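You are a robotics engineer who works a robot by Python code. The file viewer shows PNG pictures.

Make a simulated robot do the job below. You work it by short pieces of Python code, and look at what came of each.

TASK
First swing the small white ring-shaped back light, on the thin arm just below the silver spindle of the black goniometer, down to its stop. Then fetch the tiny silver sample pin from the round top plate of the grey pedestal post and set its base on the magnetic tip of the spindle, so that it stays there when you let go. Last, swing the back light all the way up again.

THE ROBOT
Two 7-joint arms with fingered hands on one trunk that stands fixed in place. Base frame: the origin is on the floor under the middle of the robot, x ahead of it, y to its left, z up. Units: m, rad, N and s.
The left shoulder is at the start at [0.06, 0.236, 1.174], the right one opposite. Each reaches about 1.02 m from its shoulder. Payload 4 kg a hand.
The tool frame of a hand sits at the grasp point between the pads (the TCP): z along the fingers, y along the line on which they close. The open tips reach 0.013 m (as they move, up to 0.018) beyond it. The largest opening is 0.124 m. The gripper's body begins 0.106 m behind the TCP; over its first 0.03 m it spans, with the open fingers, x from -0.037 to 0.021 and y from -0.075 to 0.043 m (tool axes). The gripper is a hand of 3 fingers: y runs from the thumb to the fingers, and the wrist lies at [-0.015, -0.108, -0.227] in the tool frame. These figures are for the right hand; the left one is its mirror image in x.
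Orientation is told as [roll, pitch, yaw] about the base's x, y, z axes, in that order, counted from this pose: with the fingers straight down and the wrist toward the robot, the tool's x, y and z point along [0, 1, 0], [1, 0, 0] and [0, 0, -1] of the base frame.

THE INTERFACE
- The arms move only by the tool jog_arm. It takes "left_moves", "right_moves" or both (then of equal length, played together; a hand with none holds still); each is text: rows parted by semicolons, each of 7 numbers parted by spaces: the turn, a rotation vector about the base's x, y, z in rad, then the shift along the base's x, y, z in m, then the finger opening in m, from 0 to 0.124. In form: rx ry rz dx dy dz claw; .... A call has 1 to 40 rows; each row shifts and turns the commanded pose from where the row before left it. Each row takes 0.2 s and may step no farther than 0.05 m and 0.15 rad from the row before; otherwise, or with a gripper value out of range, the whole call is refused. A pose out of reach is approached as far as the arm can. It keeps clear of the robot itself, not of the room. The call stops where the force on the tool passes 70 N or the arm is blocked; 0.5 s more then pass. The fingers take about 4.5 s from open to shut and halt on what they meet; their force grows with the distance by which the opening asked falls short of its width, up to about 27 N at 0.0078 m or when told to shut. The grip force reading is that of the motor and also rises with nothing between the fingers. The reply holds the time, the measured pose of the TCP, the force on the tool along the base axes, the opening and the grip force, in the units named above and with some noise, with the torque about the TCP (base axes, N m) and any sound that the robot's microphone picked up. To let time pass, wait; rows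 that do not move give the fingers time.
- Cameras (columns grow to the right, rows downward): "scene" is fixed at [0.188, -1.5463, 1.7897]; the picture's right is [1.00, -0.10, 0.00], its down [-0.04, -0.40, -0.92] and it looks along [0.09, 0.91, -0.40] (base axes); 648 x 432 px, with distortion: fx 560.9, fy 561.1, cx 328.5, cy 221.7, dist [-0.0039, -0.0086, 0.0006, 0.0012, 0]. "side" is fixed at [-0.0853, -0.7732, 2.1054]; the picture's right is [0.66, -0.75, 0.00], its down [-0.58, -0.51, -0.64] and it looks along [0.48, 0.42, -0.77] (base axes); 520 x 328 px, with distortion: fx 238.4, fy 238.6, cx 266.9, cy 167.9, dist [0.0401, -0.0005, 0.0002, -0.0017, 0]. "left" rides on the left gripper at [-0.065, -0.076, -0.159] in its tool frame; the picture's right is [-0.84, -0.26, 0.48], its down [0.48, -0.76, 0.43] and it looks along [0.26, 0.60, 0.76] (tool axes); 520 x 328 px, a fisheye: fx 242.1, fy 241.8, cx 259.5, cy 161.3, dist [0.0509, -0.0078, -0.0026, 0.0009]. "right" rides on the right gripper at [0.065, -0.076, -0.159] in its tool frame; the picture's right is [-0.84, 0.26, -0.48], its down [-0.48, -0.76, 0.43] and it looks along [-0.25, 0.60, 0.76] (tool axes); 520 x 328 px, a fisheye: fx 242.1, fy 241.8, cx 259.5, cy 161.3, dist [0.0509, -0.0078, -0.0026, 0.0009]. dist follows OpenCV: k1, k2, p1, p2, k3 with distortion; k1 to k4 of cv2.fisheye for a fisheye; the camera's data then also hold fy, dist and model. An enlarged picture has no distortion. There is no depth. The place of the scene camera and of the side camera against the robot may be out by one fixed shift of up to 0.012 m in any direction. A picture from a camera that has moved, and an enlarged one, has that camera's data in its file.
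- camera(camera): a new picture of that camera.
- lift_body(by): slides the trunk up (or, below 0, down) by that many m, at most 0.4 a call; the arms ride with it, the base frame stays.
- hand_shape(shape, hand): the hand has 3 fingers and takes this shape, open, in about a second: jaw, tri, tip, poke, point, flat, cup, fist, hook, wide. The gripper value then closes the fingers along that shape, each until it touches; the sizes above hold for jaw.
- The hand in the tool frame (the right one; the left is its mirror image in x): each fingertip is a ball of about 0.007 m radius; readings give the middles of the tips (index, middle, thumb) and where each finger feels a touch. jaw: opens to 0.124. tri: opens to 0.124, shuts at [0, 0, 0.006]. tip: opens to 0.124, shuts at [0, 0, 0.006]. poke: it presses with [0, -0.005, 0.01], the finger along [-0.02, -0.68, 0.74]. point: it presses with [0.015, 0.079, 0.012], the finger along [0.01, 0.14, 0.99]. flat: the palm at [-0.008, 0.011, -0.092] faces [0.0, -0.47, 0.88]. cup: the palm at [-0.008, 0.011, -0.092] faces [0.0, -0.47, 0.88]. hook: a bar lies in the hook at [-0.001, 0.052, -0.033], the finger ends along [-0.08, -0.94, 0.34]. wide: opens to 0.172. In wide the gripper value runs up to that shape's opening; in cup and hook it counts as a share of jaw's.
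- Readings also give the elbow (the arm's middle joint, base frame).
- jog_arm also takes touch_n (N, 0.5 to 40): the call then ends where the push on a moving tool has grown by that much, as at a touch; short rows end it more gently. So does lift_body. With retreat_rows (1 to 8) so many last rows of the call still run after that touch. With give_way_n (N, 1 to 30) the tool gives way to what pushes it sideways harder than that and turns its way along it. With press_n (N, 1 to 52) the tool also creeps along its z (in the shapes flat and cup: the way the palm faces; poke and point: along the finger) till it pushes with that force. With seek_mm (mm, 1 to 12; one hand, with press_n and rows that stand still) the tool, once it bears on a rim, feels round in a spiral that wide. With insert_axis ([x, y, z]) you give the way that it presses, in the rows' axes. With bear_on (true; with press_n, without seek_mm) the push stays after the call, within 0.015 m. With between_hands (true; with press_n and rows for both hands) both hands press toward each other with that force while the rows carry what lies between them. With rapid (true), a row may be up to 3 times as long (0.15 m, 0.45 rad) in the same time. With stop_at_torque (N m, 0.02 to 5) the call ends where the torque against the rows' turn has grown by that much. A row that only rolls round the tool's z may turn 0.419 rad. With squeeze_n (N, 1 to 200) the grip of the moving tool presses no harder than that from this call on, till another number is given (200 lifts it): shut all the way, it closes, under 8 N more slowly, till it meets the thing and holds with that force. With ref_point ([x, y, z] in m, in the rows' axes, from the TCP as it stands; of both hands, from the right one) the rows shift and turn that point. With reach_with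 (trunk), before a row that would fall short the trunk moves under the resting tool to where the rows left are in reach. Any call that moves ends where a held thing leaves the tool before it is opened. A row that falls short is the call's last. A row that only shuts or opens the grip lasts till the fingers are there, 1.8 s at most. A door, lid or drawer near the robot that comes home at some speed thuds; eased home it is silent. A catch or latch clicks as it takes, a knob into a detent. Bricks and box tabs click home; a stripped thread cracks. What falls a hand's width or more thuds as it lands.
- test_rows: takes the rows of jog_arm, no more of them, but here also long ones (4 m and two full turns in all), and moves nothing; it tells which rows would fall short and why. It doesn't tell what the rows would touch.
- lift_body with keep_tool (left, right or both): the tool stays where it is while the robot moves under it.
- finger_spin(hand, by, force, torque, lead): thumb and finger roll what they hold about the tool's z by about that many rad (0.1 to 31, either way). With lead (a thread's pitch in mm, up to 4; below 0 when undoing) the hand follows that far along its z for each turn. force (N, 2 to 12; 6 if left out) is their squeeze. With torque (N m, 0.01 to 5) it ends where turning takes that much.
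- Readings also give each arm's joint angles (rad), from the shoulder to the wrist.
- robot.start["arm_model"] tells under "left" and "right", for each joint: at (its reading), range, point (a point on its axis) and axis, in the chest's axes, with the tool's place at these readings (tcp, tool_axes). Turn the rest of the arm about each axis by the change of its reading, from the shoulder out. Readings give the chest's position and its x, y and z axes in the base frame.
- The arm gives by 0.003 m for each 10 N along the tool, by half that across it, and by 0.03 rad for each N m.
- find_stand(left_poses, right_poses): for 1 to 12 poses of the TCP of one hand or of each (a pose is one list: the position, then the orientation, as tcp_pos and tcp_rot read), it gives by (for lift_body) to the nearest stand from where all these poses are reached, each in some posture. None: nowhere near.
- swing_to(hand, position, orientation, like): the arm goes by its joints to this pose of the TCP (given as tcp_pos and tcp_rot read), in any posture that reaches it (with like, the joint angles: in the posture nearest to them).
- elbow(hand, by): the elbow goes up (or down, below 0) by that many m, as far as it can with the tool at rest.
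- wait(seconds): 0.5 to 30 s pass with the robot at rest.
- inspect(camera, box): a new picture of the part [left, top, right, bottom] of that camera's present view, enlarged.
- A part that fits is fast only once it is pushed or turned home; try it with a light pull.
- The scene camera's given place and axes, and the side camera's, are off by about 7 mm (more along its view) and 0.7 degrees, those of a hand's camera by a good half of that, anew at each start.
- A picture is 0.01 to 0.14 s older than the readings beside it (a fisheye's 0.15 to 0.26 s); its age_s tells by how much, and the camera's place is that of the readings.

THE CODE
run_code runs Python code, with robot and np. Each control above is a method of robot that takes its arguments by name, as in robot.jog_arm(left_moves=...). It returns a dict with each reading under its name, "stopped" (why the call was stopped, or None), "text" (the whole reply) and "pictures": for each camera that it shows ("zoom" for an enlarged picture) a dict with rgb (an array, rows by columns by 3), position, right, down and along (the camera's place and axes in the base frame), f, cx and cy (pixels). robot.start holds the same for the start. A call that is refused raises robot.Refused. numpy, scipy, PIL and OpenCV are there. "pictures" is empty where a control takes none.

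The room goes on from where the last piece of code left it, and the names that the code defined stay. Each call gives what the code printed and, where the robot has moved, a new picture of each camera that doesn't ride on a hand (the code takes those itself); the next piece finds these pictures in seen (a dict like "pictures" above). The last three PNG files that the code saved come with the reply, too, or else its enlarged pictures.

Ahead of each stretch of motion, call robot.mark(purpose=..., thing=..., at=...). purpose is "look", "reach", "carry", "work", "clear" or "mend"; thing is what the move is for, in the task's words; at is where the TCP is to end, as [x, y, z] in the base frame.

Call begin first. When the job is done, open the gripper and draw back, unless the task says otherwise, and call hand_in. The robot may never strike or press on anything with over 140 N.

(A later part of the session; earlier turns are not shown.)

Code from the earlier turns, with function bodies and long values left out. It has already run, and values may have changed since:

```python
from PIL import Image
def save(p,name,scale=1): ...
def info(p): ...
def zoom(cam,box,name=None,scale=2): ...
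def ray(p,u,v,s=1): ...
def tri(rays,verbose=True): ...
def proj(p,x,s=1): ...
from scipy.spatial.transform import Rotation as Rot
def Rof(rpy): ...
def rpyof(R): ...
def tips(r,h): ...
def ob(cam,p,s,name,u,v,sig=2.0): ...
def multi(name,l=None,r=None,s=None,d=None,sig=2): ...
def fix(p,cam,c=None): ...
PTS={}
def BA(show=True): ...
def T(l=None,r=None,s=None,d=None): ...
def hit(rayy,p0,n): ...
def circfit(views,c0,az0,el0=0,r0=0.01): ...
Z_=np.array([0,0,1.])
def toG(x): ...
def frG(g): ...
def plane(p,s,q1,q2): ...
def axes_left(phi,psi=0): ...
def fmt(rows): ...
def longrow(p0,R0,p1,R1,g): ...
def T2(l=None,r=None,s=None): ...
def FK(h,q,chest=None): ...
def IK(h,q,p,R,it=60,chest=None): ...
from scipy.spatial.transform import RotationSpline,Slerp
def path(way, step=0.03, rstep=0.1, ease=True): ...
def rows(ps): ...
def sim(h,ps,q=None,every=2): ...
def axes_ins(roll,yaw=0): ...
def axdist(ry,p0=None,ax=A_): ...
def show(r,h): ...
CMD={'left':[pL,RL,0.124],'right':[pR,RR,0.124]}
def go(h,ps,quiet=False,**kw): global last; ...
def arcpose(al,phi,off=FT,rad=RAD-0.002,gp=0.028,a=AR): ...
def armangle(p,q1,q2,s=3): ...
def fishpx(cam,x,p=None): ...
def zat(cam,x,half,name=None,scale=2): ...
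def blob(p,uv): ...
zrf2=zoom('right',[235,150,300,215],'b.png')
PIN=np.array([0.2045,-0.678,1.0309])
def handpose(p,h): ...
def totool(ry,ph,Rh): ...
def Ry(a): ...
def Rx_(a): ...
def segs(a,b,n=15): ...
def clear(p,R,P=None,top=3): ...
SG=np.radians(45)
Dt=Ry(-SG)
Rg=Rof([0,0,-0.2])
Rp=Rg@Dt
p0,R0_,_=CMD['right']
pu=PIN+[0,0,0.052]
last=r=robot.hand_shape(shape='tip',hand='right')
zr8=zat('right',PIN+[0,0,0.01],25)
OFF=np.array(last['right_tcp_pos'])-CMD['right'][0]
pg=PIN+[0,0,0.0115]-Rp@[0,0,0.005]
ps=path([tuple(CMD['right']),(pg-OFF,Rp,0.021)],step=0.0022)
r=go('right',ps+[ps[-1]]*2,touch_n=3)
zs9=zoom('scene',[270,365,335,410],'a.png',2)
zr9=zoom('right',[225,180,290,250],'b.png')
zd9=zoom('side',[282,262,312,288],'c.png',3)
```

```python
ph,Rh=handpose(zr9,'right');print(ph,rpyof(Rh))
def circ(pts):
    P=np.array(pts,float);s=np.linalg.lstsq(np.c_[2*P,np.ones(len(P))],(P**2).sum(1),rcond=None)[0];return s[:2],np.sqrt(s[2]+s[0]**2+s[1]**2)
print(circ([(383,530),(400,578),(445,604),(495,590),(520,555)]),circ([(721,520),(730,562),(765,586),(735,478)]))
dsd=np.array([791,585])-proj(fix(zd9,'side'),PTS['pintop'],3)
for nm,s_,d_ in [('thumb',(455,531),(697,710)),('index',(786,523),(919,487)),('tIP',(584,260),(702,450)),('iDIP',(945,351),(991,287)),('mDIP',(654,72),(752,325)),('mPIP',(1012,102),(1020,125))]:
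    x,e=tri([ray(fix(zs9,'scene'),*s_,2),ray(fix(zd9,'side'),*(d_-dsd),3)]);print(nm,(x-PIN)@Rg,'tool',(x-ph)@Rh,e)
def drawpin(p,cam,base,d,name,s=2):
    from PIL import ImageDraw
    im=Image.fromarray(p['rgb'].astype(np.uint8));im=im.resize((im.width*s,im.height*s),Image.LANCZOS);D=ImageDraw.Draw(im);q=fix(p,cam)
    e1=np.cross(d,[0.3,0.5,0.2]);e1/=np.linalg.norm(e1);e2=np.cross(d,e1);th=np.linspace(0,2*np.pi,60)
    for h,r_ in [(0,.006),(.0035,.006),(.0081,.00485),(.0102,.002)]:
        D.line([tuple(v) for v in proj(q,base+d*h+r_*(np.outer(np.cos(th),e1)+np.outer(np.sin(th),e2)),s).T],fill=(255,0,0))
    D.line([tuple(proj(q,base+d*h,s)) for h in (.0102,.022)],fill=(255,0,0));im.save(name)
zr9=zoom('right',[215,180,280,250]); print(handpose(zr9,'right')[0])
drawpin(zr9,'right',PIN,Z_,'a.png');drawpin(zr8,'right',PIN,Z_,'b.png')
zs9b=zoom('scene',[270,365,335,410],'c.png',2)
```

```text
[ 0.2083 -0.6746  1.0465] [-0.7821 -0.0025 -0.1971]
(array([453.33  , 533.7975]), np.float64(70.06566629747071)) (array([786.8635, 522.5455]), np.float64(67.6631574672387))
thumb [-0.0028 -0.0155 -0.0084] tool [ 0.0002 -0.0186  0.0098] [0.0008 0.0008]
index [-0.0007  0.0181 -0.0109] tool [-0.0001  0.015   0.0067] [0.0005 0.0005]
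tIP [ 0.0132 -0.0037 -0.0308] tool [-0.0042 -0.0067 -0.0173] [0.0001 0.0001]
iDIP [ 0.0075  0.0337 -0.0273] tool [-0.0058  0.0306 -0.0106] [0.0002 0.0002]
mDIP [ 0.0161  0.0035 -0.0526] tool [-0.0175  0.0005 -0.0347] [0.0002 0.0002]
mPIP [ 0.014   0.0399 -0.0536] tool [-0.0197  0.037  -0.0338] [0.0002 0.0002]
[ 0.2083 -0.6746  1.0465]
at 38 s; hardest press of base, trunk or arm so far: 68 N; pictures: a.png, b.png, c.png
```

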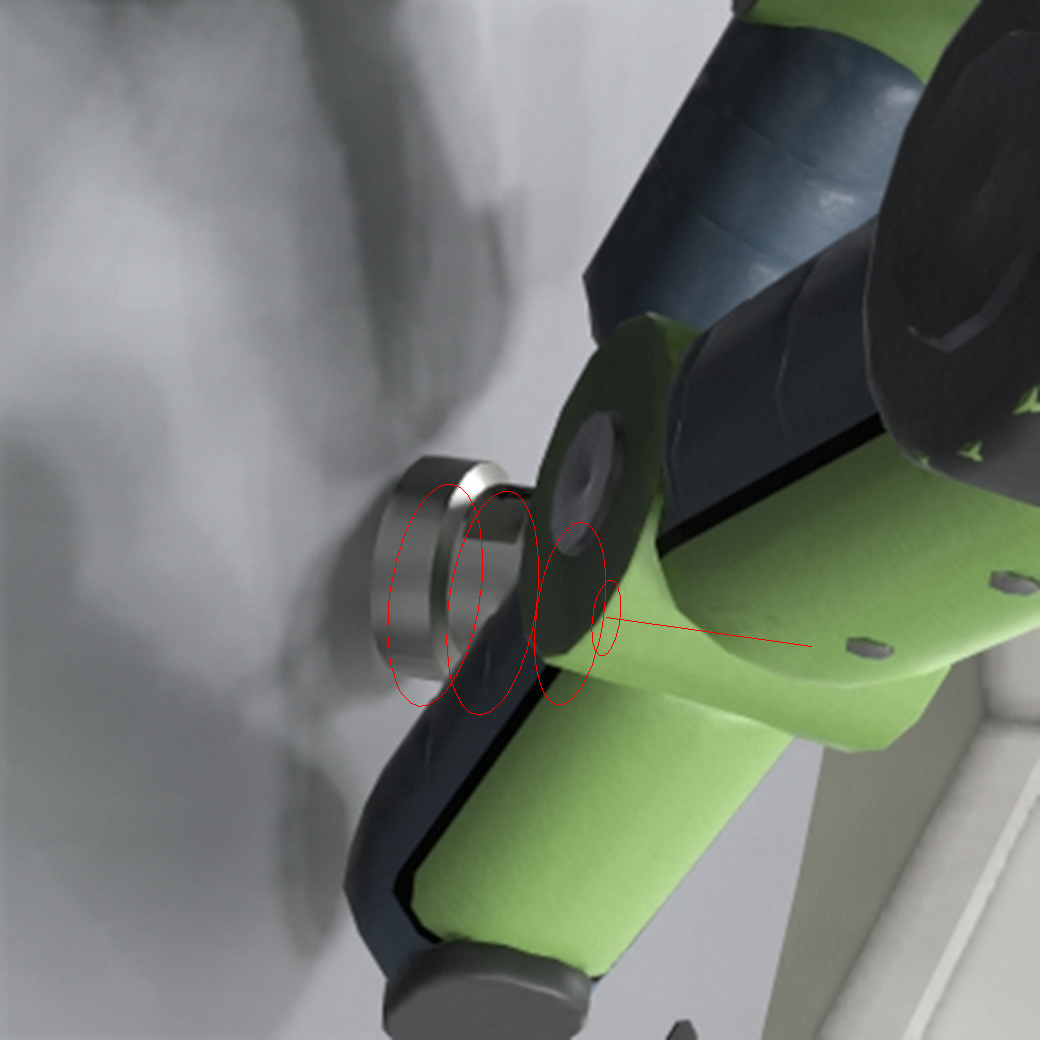

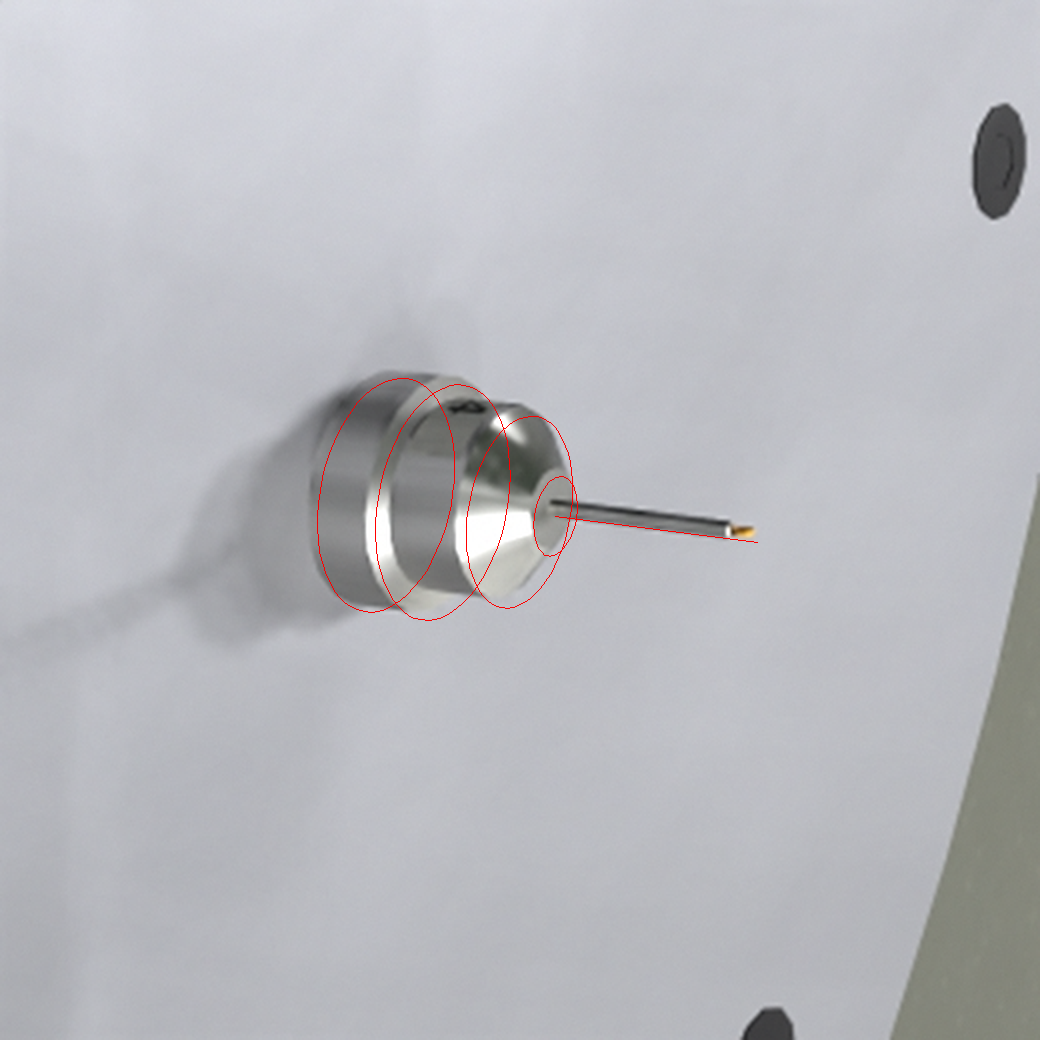

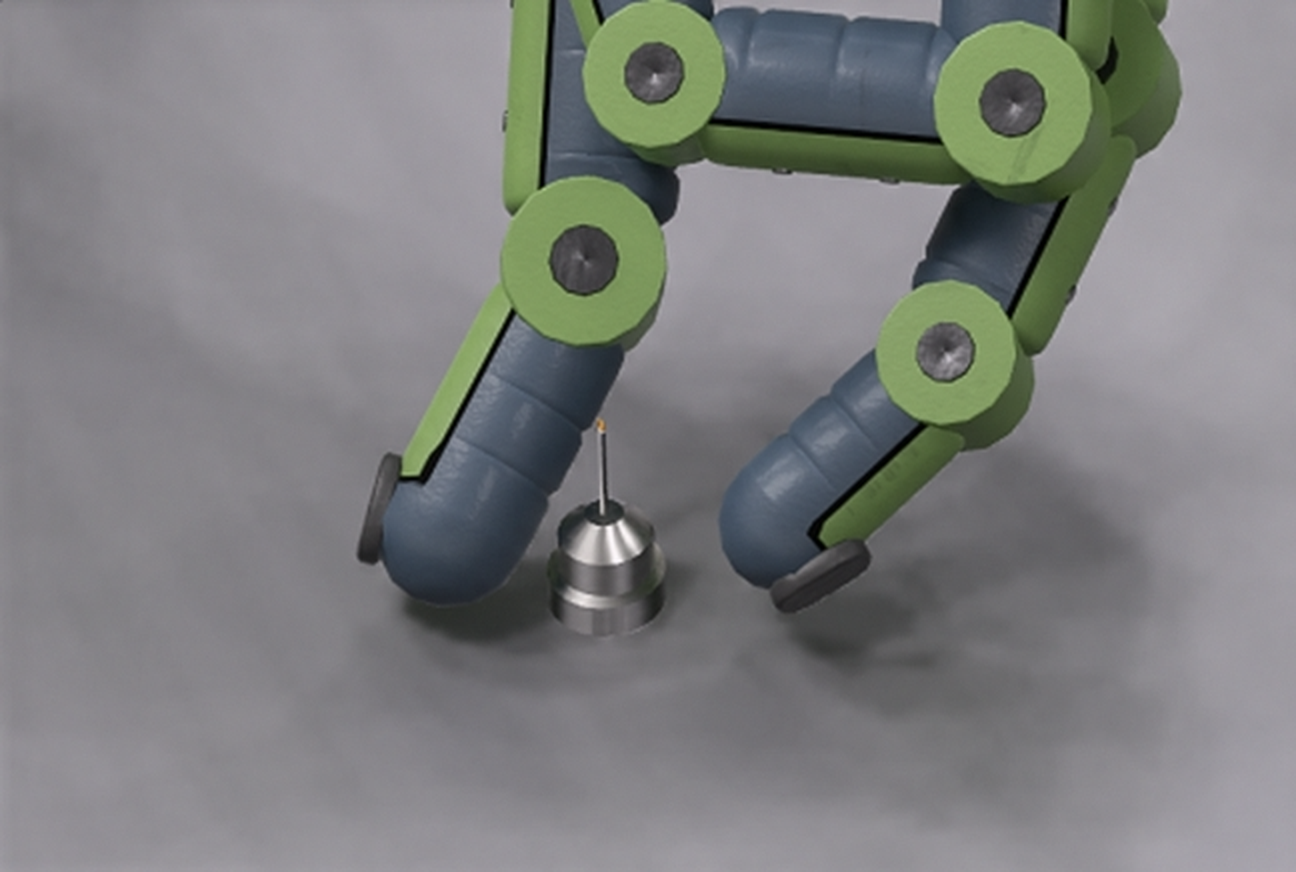

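```python
print('cmd',CMD['right'][0])
for k in range(2):
    last=r=robot.wait(seconds=0.5); print(r['t'],r['right_tcp_pos'],r['right_tcp_rot'],r['right_fingertips'],r['right_joint angles'])
zs9=zoom('scene',[270,365,335,410],'a.png',2); zr9=zoom('right',[215,180,280,250]);drawpin(zr9,'right',PIN,Z_,'b.png'); zd9=zoom('side',[282,262,312,288],'c.png',3)
print(handpose(zr9,'right')[0]);print((tips(r,'right')-PIN)@Rg)
for p,c,s in [(zs9,'scene',2),(zr9,'right',2),(zd9,'side',3)]: print([proj(fix(p,c),t,s) for t in list(tips(r,'right')[[0,2]])])
```

```text
cmd [ 0.2078 -0.6759  1.0446]
38.4 [0.205, -0.6743, 1.0439] [-0.781, 0.001, -0.198] [[0.0013, 0.0171, 0.0051], [-0.0092, -0.0066, -0.0563], [0.0019, -0.0159, 0.0076]] [0.162, -0.775, -0.461, 2.309, -1.363, 0.609, -0.098]
38.9 [0.2051, -0.6743, 1.044] [-0.781, 0.001, -0.198] [[0.0013, 0.0171, 0.0051], [-0.0092, -0.0066, -0.0563], [0.0019, -0.0159, 0.0076]] [0.162, -0.775, -0.461, 2.309, -1.363, 0.609, -0.098]
[ 0.2084 -0.6747  1.0466]
[[ 0.0011  0.017  -0.0085]
 [ 0.0368 -0.0068 -0.0596]
 [-0.0003 -0.016  -0.0064]]
[array([773.1029, 530.6601]), array([447.5084, 533.4797])]
[array([652.7036, 334.3988]), array([451.4283, 894.6032])]
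[array([895.5762, 481.0017]), array([675.6492, 690.75  ])]
at 39 s; hardest press of base, trunk or arm so far: 68 N; pictures: scene, side, a.png, b.png, c.png
```

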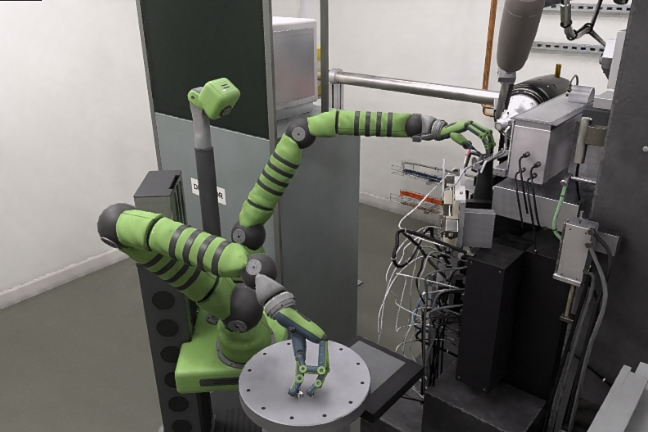

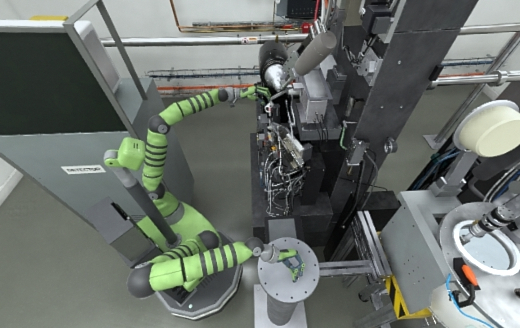

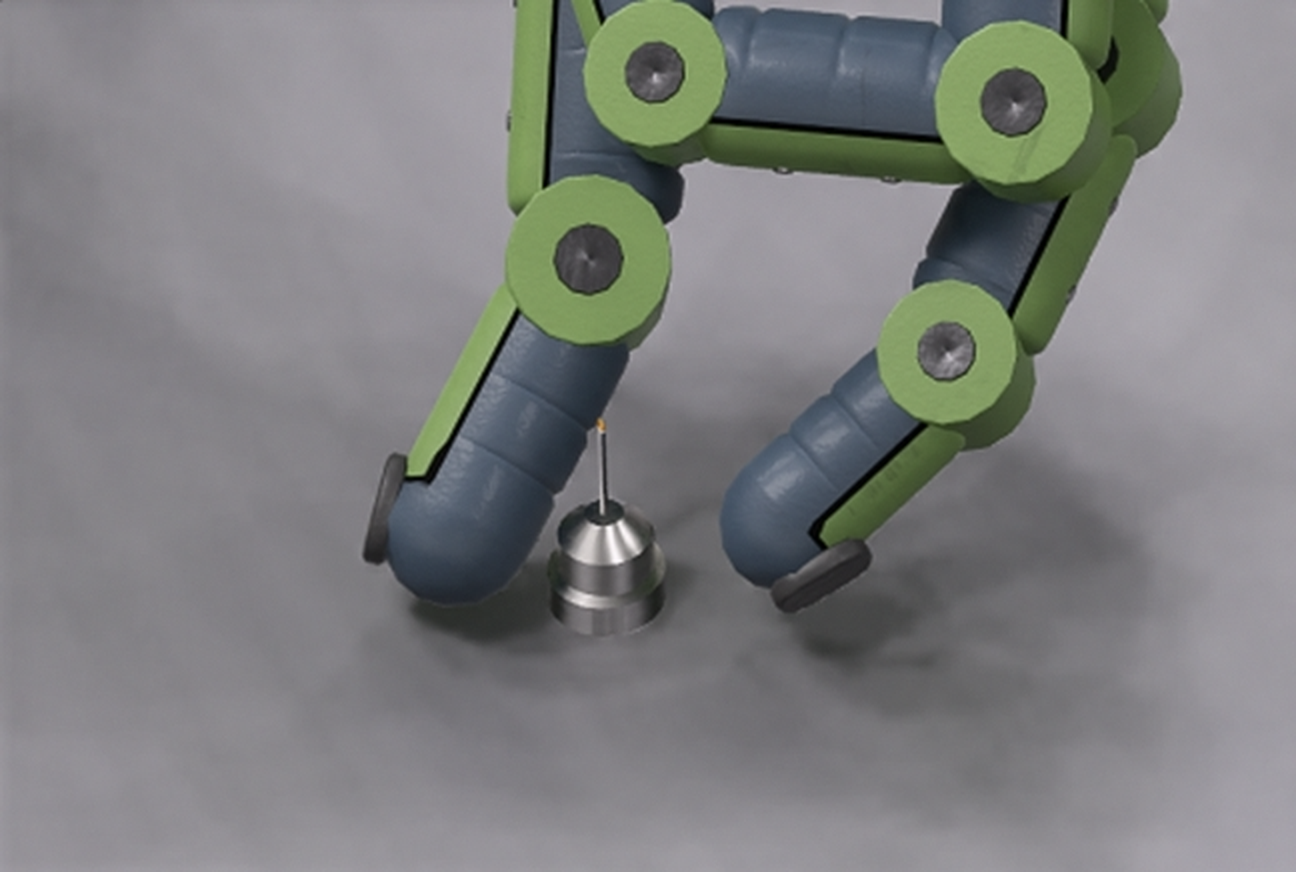

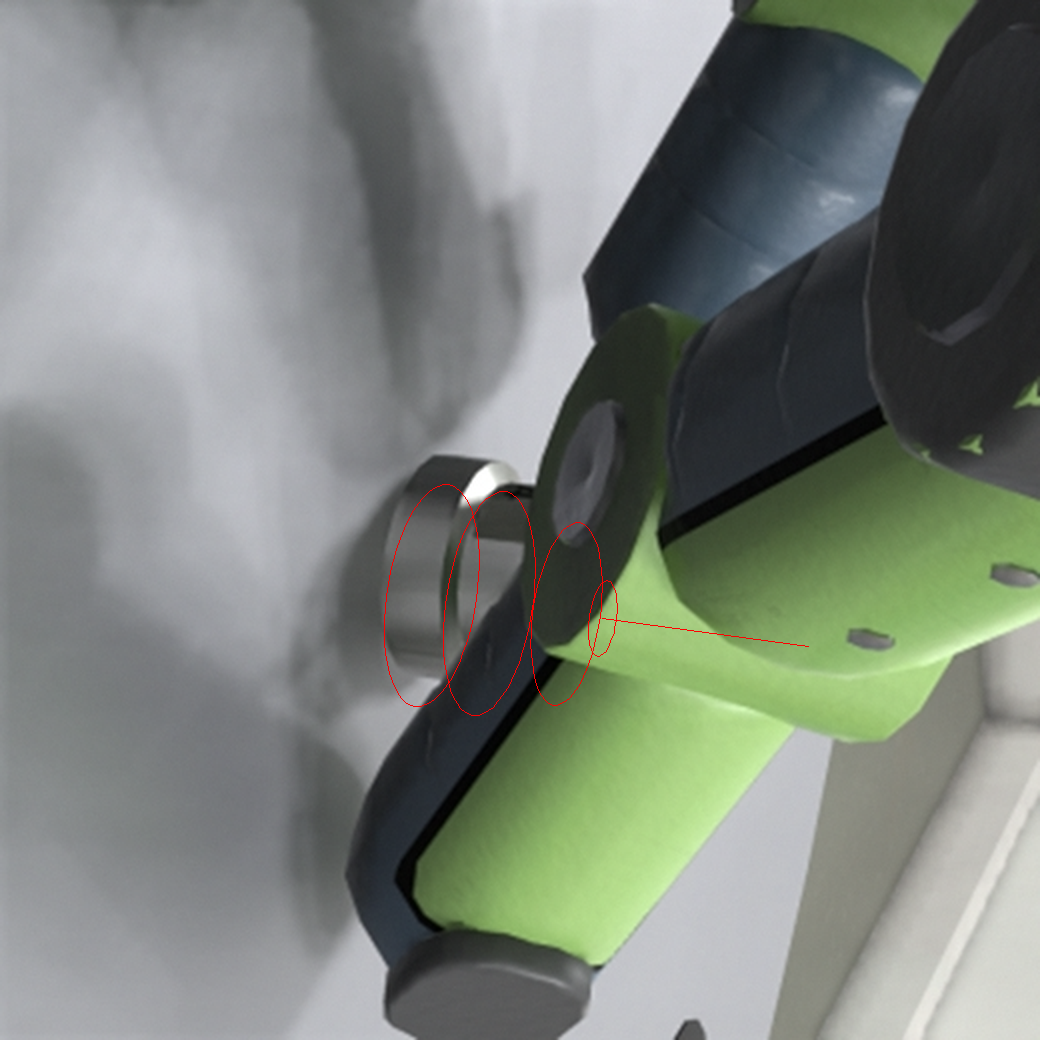

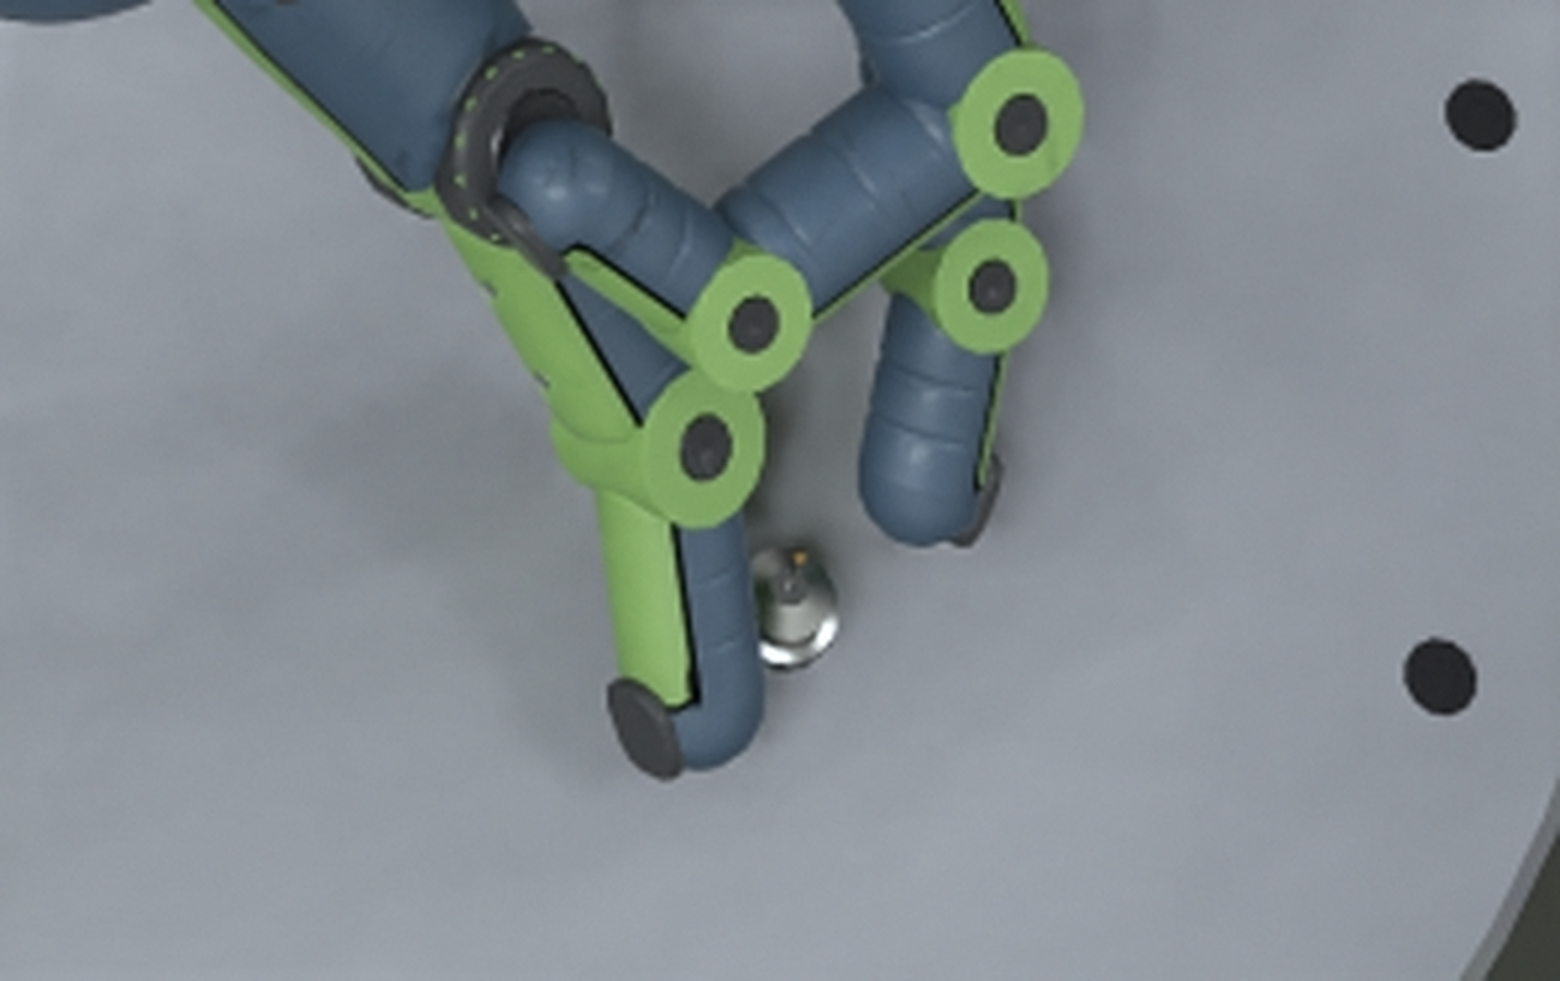

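```python
drr=np.array([435,566])-proj(fix(zr9,'right'),PIN,2); print(drr,dsd,zr9['f'],zrf2['f'])
dss=np.array([604,513])-proj(fix(zs9,'scene'),PTS['pintop'],2)
ph,Rh=handpose(zr9,'right')
for nm,s_,d_,r_ in [('thumb',(460,531),(701,707),(494,888)),('index',(787,522),(920,487),(716,290))]:
    x,e=tri([ray(fix(zs9,'scene'),*(s_-dss),2),ray(fix(zd9,'side'),*(d_-dsd),3),ray(fix(zr9,'right'),*(r_-drr),2)]);print(nm,(x-PIN)@Rg,'tool',(x-ph)@Rh,e)
# contact normals for candidate placements (pin frame: x to robot, y to index, z up)
def contact(c,u,rad,sgn):
    ts=np.linspace(0,0.012,61)
    for y in np.arange(0.02,0.005,-0.00005):
        P=np.array([c[0],sgn*y,c[1]])+np.outer(ts,u);best=None
        for R_,h0,h1 in [(0.00485,0,0.0081),(0.006,0,0.0036)]:
            rr=np.hypot(P[:,0],P[:,1]);Q=np.c_[P[:,0]/rr*R_,P[:,1]/rr*R_,np.clip(P[:,2],h0,h1)];d=np.linalg.norm(P-Q,axis=1);i=d.argmin()
            if d[i]<rad: return y,Q[i],(Q[i]-P[i])/d[i]
ut=np.array([0.105+0.929,0.356*2**.5,0.929-0.105]);ut/=np.linalg.norm(ut);ui=np.array([0.6,0.66,0.45])
for tx,th_,ix,ih in [(-.0027,.0084,-.0007,.0109),(-.002,.0078,0,.0098),(-.002,.0078,0,.0085),(-.002,.0085,0,.009)]:
    y1,Q1,n1=contact((tx,th_),ut,0.0074,-1);y2,Q2,n2=contact((ix,ih),ui,0.0068,1);L=(Q2-Q1)/np.linalg.norm(Q2-Q1)
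    print(round(y1,4),round(y2,4),n1,n2,np.degrees(np.arccos([n1@L,-n2@L])))
```

```text
[  1.7662 -28.8429] [3.5129 1.1207] 1686.8 1896.1
thumb [-0.0027 -0.0153 -0.0081] tool [ 0.0006 -0.0185  0.01  ] [0.0011 0.0005 0.0007]
index [-0.0006  0.0185 -0.0112] tool [-0.0001  0.0154  0.0066] [0.0002 0.0009 0.0007]
0.0132 0.011 [-0.0858  0.8888 -0.4502] [ 0.0578 -0.9088 -0.4131] [26.7696 24.418 ]
0.0134 0.0114 [-0.1431  0.9177 -0.3706] [ 0.     -0.9679 -0.2512] [22.1758 15.1952]
0.0134 0.0116 [-0.1431  0.9177 -0.3706] [ 0.     -0.9982 -0.0592] [22.1758  5.5772]
0.0131 0.0115 [-0.1072  0.9021 -0.4179] [ 0.     -0.9911 -0.1331] [24.9196  8.3631]
at 39 s; hardest press of base, trunk or arm so far: 68 N; pictures: none, as the robot has not moved
```

```python
p0,R0_,g0=CMD['right']
dR=Rot.from_rotvec(Rg[:,0]*np.radians(2.5)).as_matrix(); print(dR@Rg[:,1])
p1=p0+Rg@[0.0006,-0.002,0.001]
robot.mark(purpose='reach',thing='sample pin',at=[float(v) for v in p1])
r=go('right',[(p0,R0_,g0),(p1,dR@R0_,g0),(p1,dR@R0_,g0)])
zs10=zoom('scene',[270,365,335,410],'a.png',2); zr10=zoom('right',[215,180,280,250]);drawpin(zr10,'right',PIN,Z_,'b.png'); zd10=zoom('side',[282,262,312,288],'c.png',3)
print((handpose(zr10,'right')[0]-ph)@Rg)
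```

```text
[ 0.9791 -0.1985 -0.0436]
t 39.6 stopped None
  tcp_pos [0.2044, -0.6734, 1.0438]
  tcp_rot [-0.788, 0.043, -0.199]
  contact_force [-1.1, 0.2, -0.3]
  moment [0.0, -0.01, -0.01]
  finger_gap 0.0185
  grip_force 0.0
  fingertips [[0.0013, 0.0171, 0.0051], [-0.0092, -0.0066, -0.0563], [0.0019, -0.0159, 0.0076]]
  joint angles [0.161, -0.759, -0.452, 2.299, -1.337, 0.646, -0.134]
  elbow [-0.1855, -0.3202, 1.258]
  tipsG [[-0.8175, -0.0271, -0.3588], [-0.7993, 0.0108, -0.3071], [-0.8369, -0.0003, -0.3596]] chest [0.0015, -0.0004, 0.9544]
  + right joints allow a turn about the tool's z of [2.618, -3.316]
  + hardest press of base, trunk or arm so far 68 N
  + stops so far 1
  err [-0.0016  0.0015  0.0002] [-0.0027 -0.0001  0.0011]
[-0.0004 -0.003   0.0006]
at 40 s; hardest press of base, trunk or arm so far: 68 N; pictures: scene, side, a.png, b.png, c.png
```

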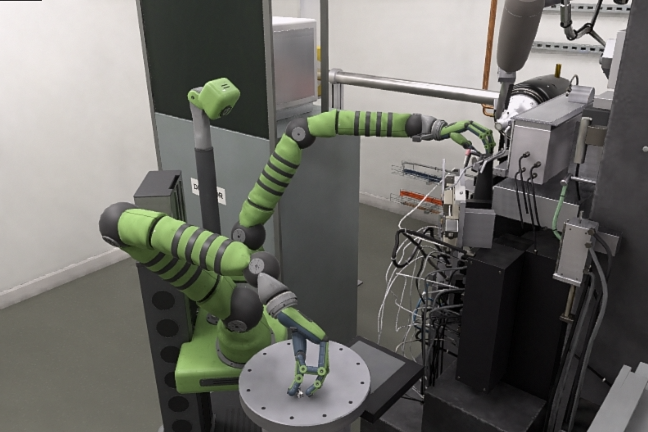

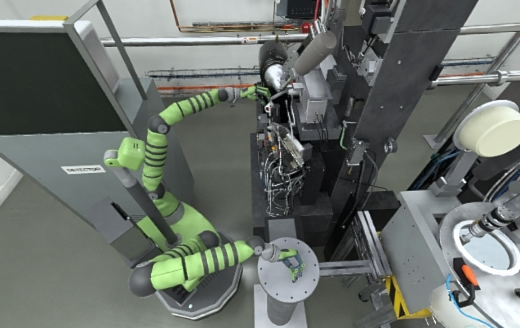

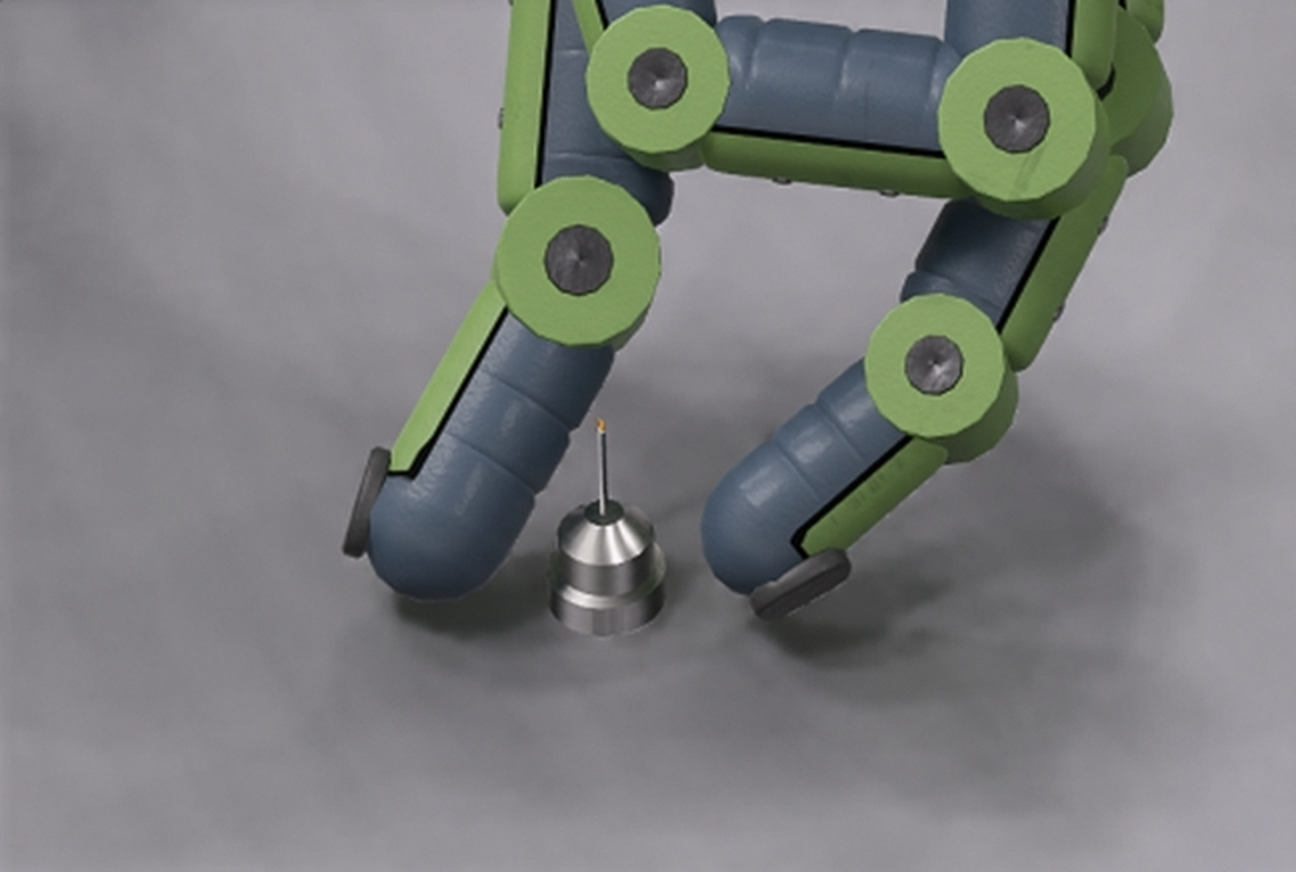

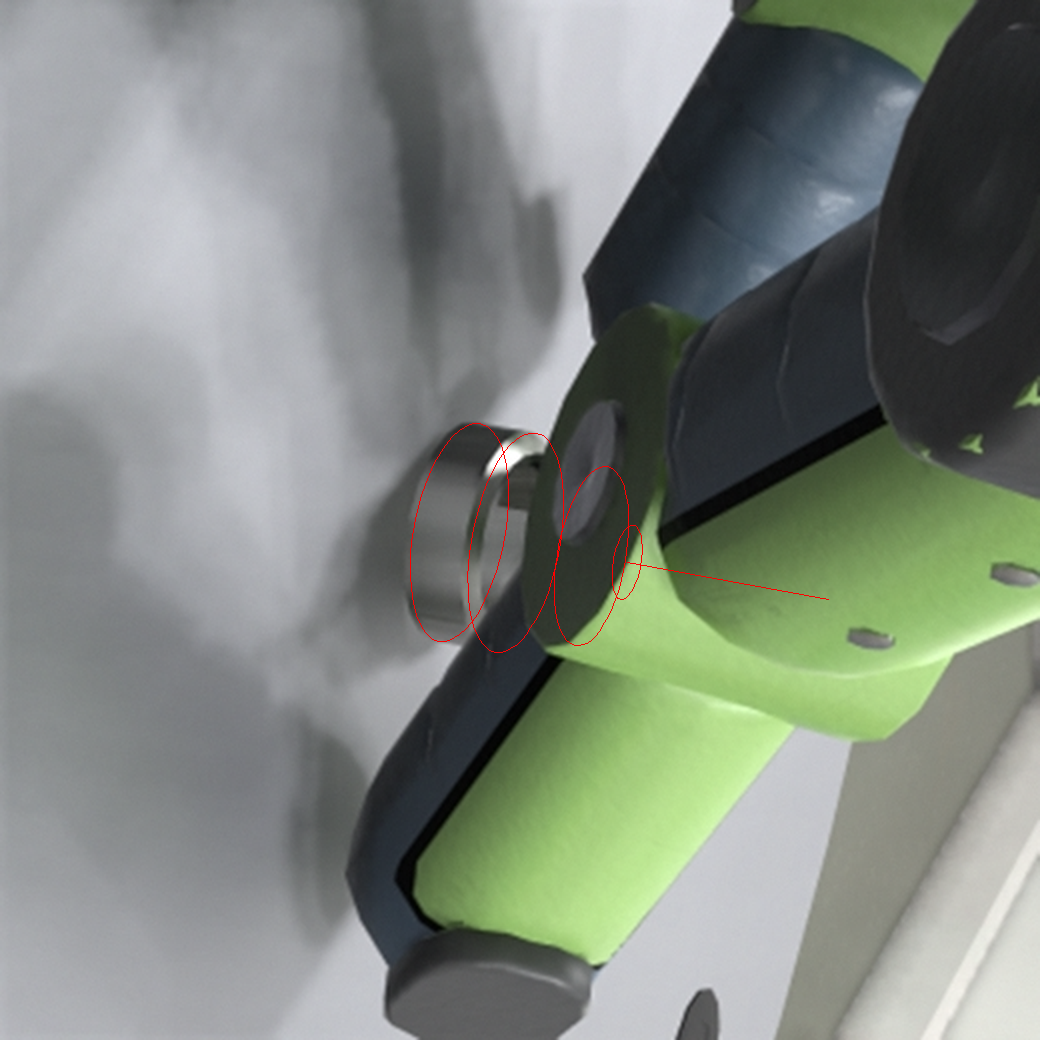

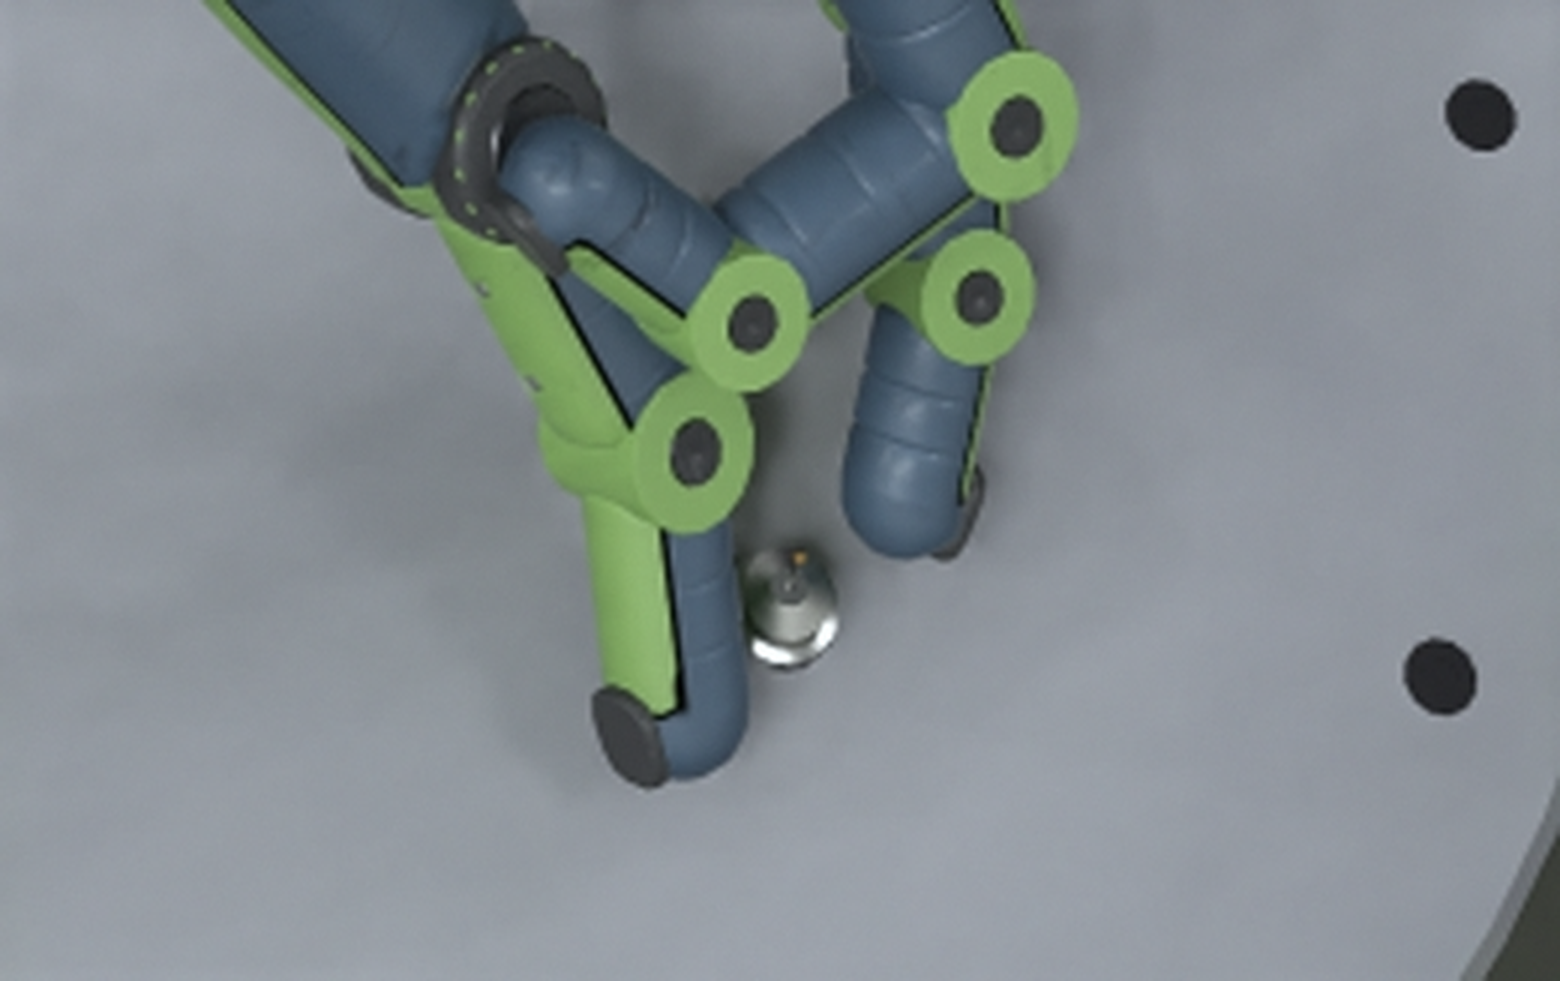

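```python
p0,R0_,g0=CMD['right']
robot.mark(purpose='reach',thing='sample pin',at=[float(v) for v in p0])
r=go('right',[(p0,R0_,g0)]+[(p0,R0_,0.0)]*3,squeeze_n=4)
zs11=zoom('scene',[270,365,335,410]);drawpin(zs11,'scene',PIN,Z_,'a.png'); zr11=zoom('right',[215,180,280,250]);drawpin(zr11,'right',PIN,Z_,'b.png'); zd11=zoom('side',[282,262,312,288],'c.png',3)
```

```text
t: 41.4
left_tcp_pos: [0.7828, 0.0059, 1.2845]
left_tcp_rot: [-0.004, -0.933, -0.784]
left_contact_force: [-0.2, 0.1, 0.1]
left_mean force: [-0.01, 0.04, 0.0]
left_moment: [0.01, 0.01, -0.02]
left_finger_gap: 0.0293
left_grip_force: 0.1
left_shape: jaw
left_fingertips: [[-0.0074, 0.0197, 0.005], [0.0095, 0.0204, 0.0048], [-0.0005, -0.0223, 0.0083]]
left_joint angles: [-0.518, 0.475, -0.353, 1.213,
t 41.4 stopped stopped in row 3 (right hand): the held thing left the tool; the commanded pose is now the measured one
  tcp_pos [0.2045, -0.673, 1.0438]
  tcp_rot [-0.788, 0.043, -0.199]
  contact_force [-0.7, 0.3, 0.6]
  moment [0.0, -0.01, 0.0]
  finger_gap 0.0007
  grip_force 0.2
  fingertips [[-0.0003, 0.01, 0.0048], [-0.0098, -0.0074, -0.0588], [0.0011, -0.0055, 0.0063]]
  joint angles [0.161, -0.759, -0.45, 2.299, -1.337, 0.646, -0.134]
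  elbow [-0.1855, -0.3202, 1.258]
  tipsG [[-0.8218, -0.0215, -0.3572], [-0.7982, 0.0124, -0.3049], [-0.8304, -0.0086, -0.3586]] chest [0.0015, -0.0004, 0.9544]
  + left_mean force [-0.01, 0.04, 0.0]
  + right_mean force [0.13, 0.03, 0.27]
  + right joints allow a turn about the tool's z of [2.618, -3.316]
  + hardest press of base, trunk or arm so far 68 N
  + stops so far 1
  + stopped in row 3 (right hand) the held thing left the tool; the commanded pose is now the measured one
  err [-0.0015  0.0019  0.0002] [-0.0027 -0.0001  0.0011]
at 41 s; hardest press of base, trunk or arm so far: 68 N; pictures: scene, side, a.png, b.png, c.png
```

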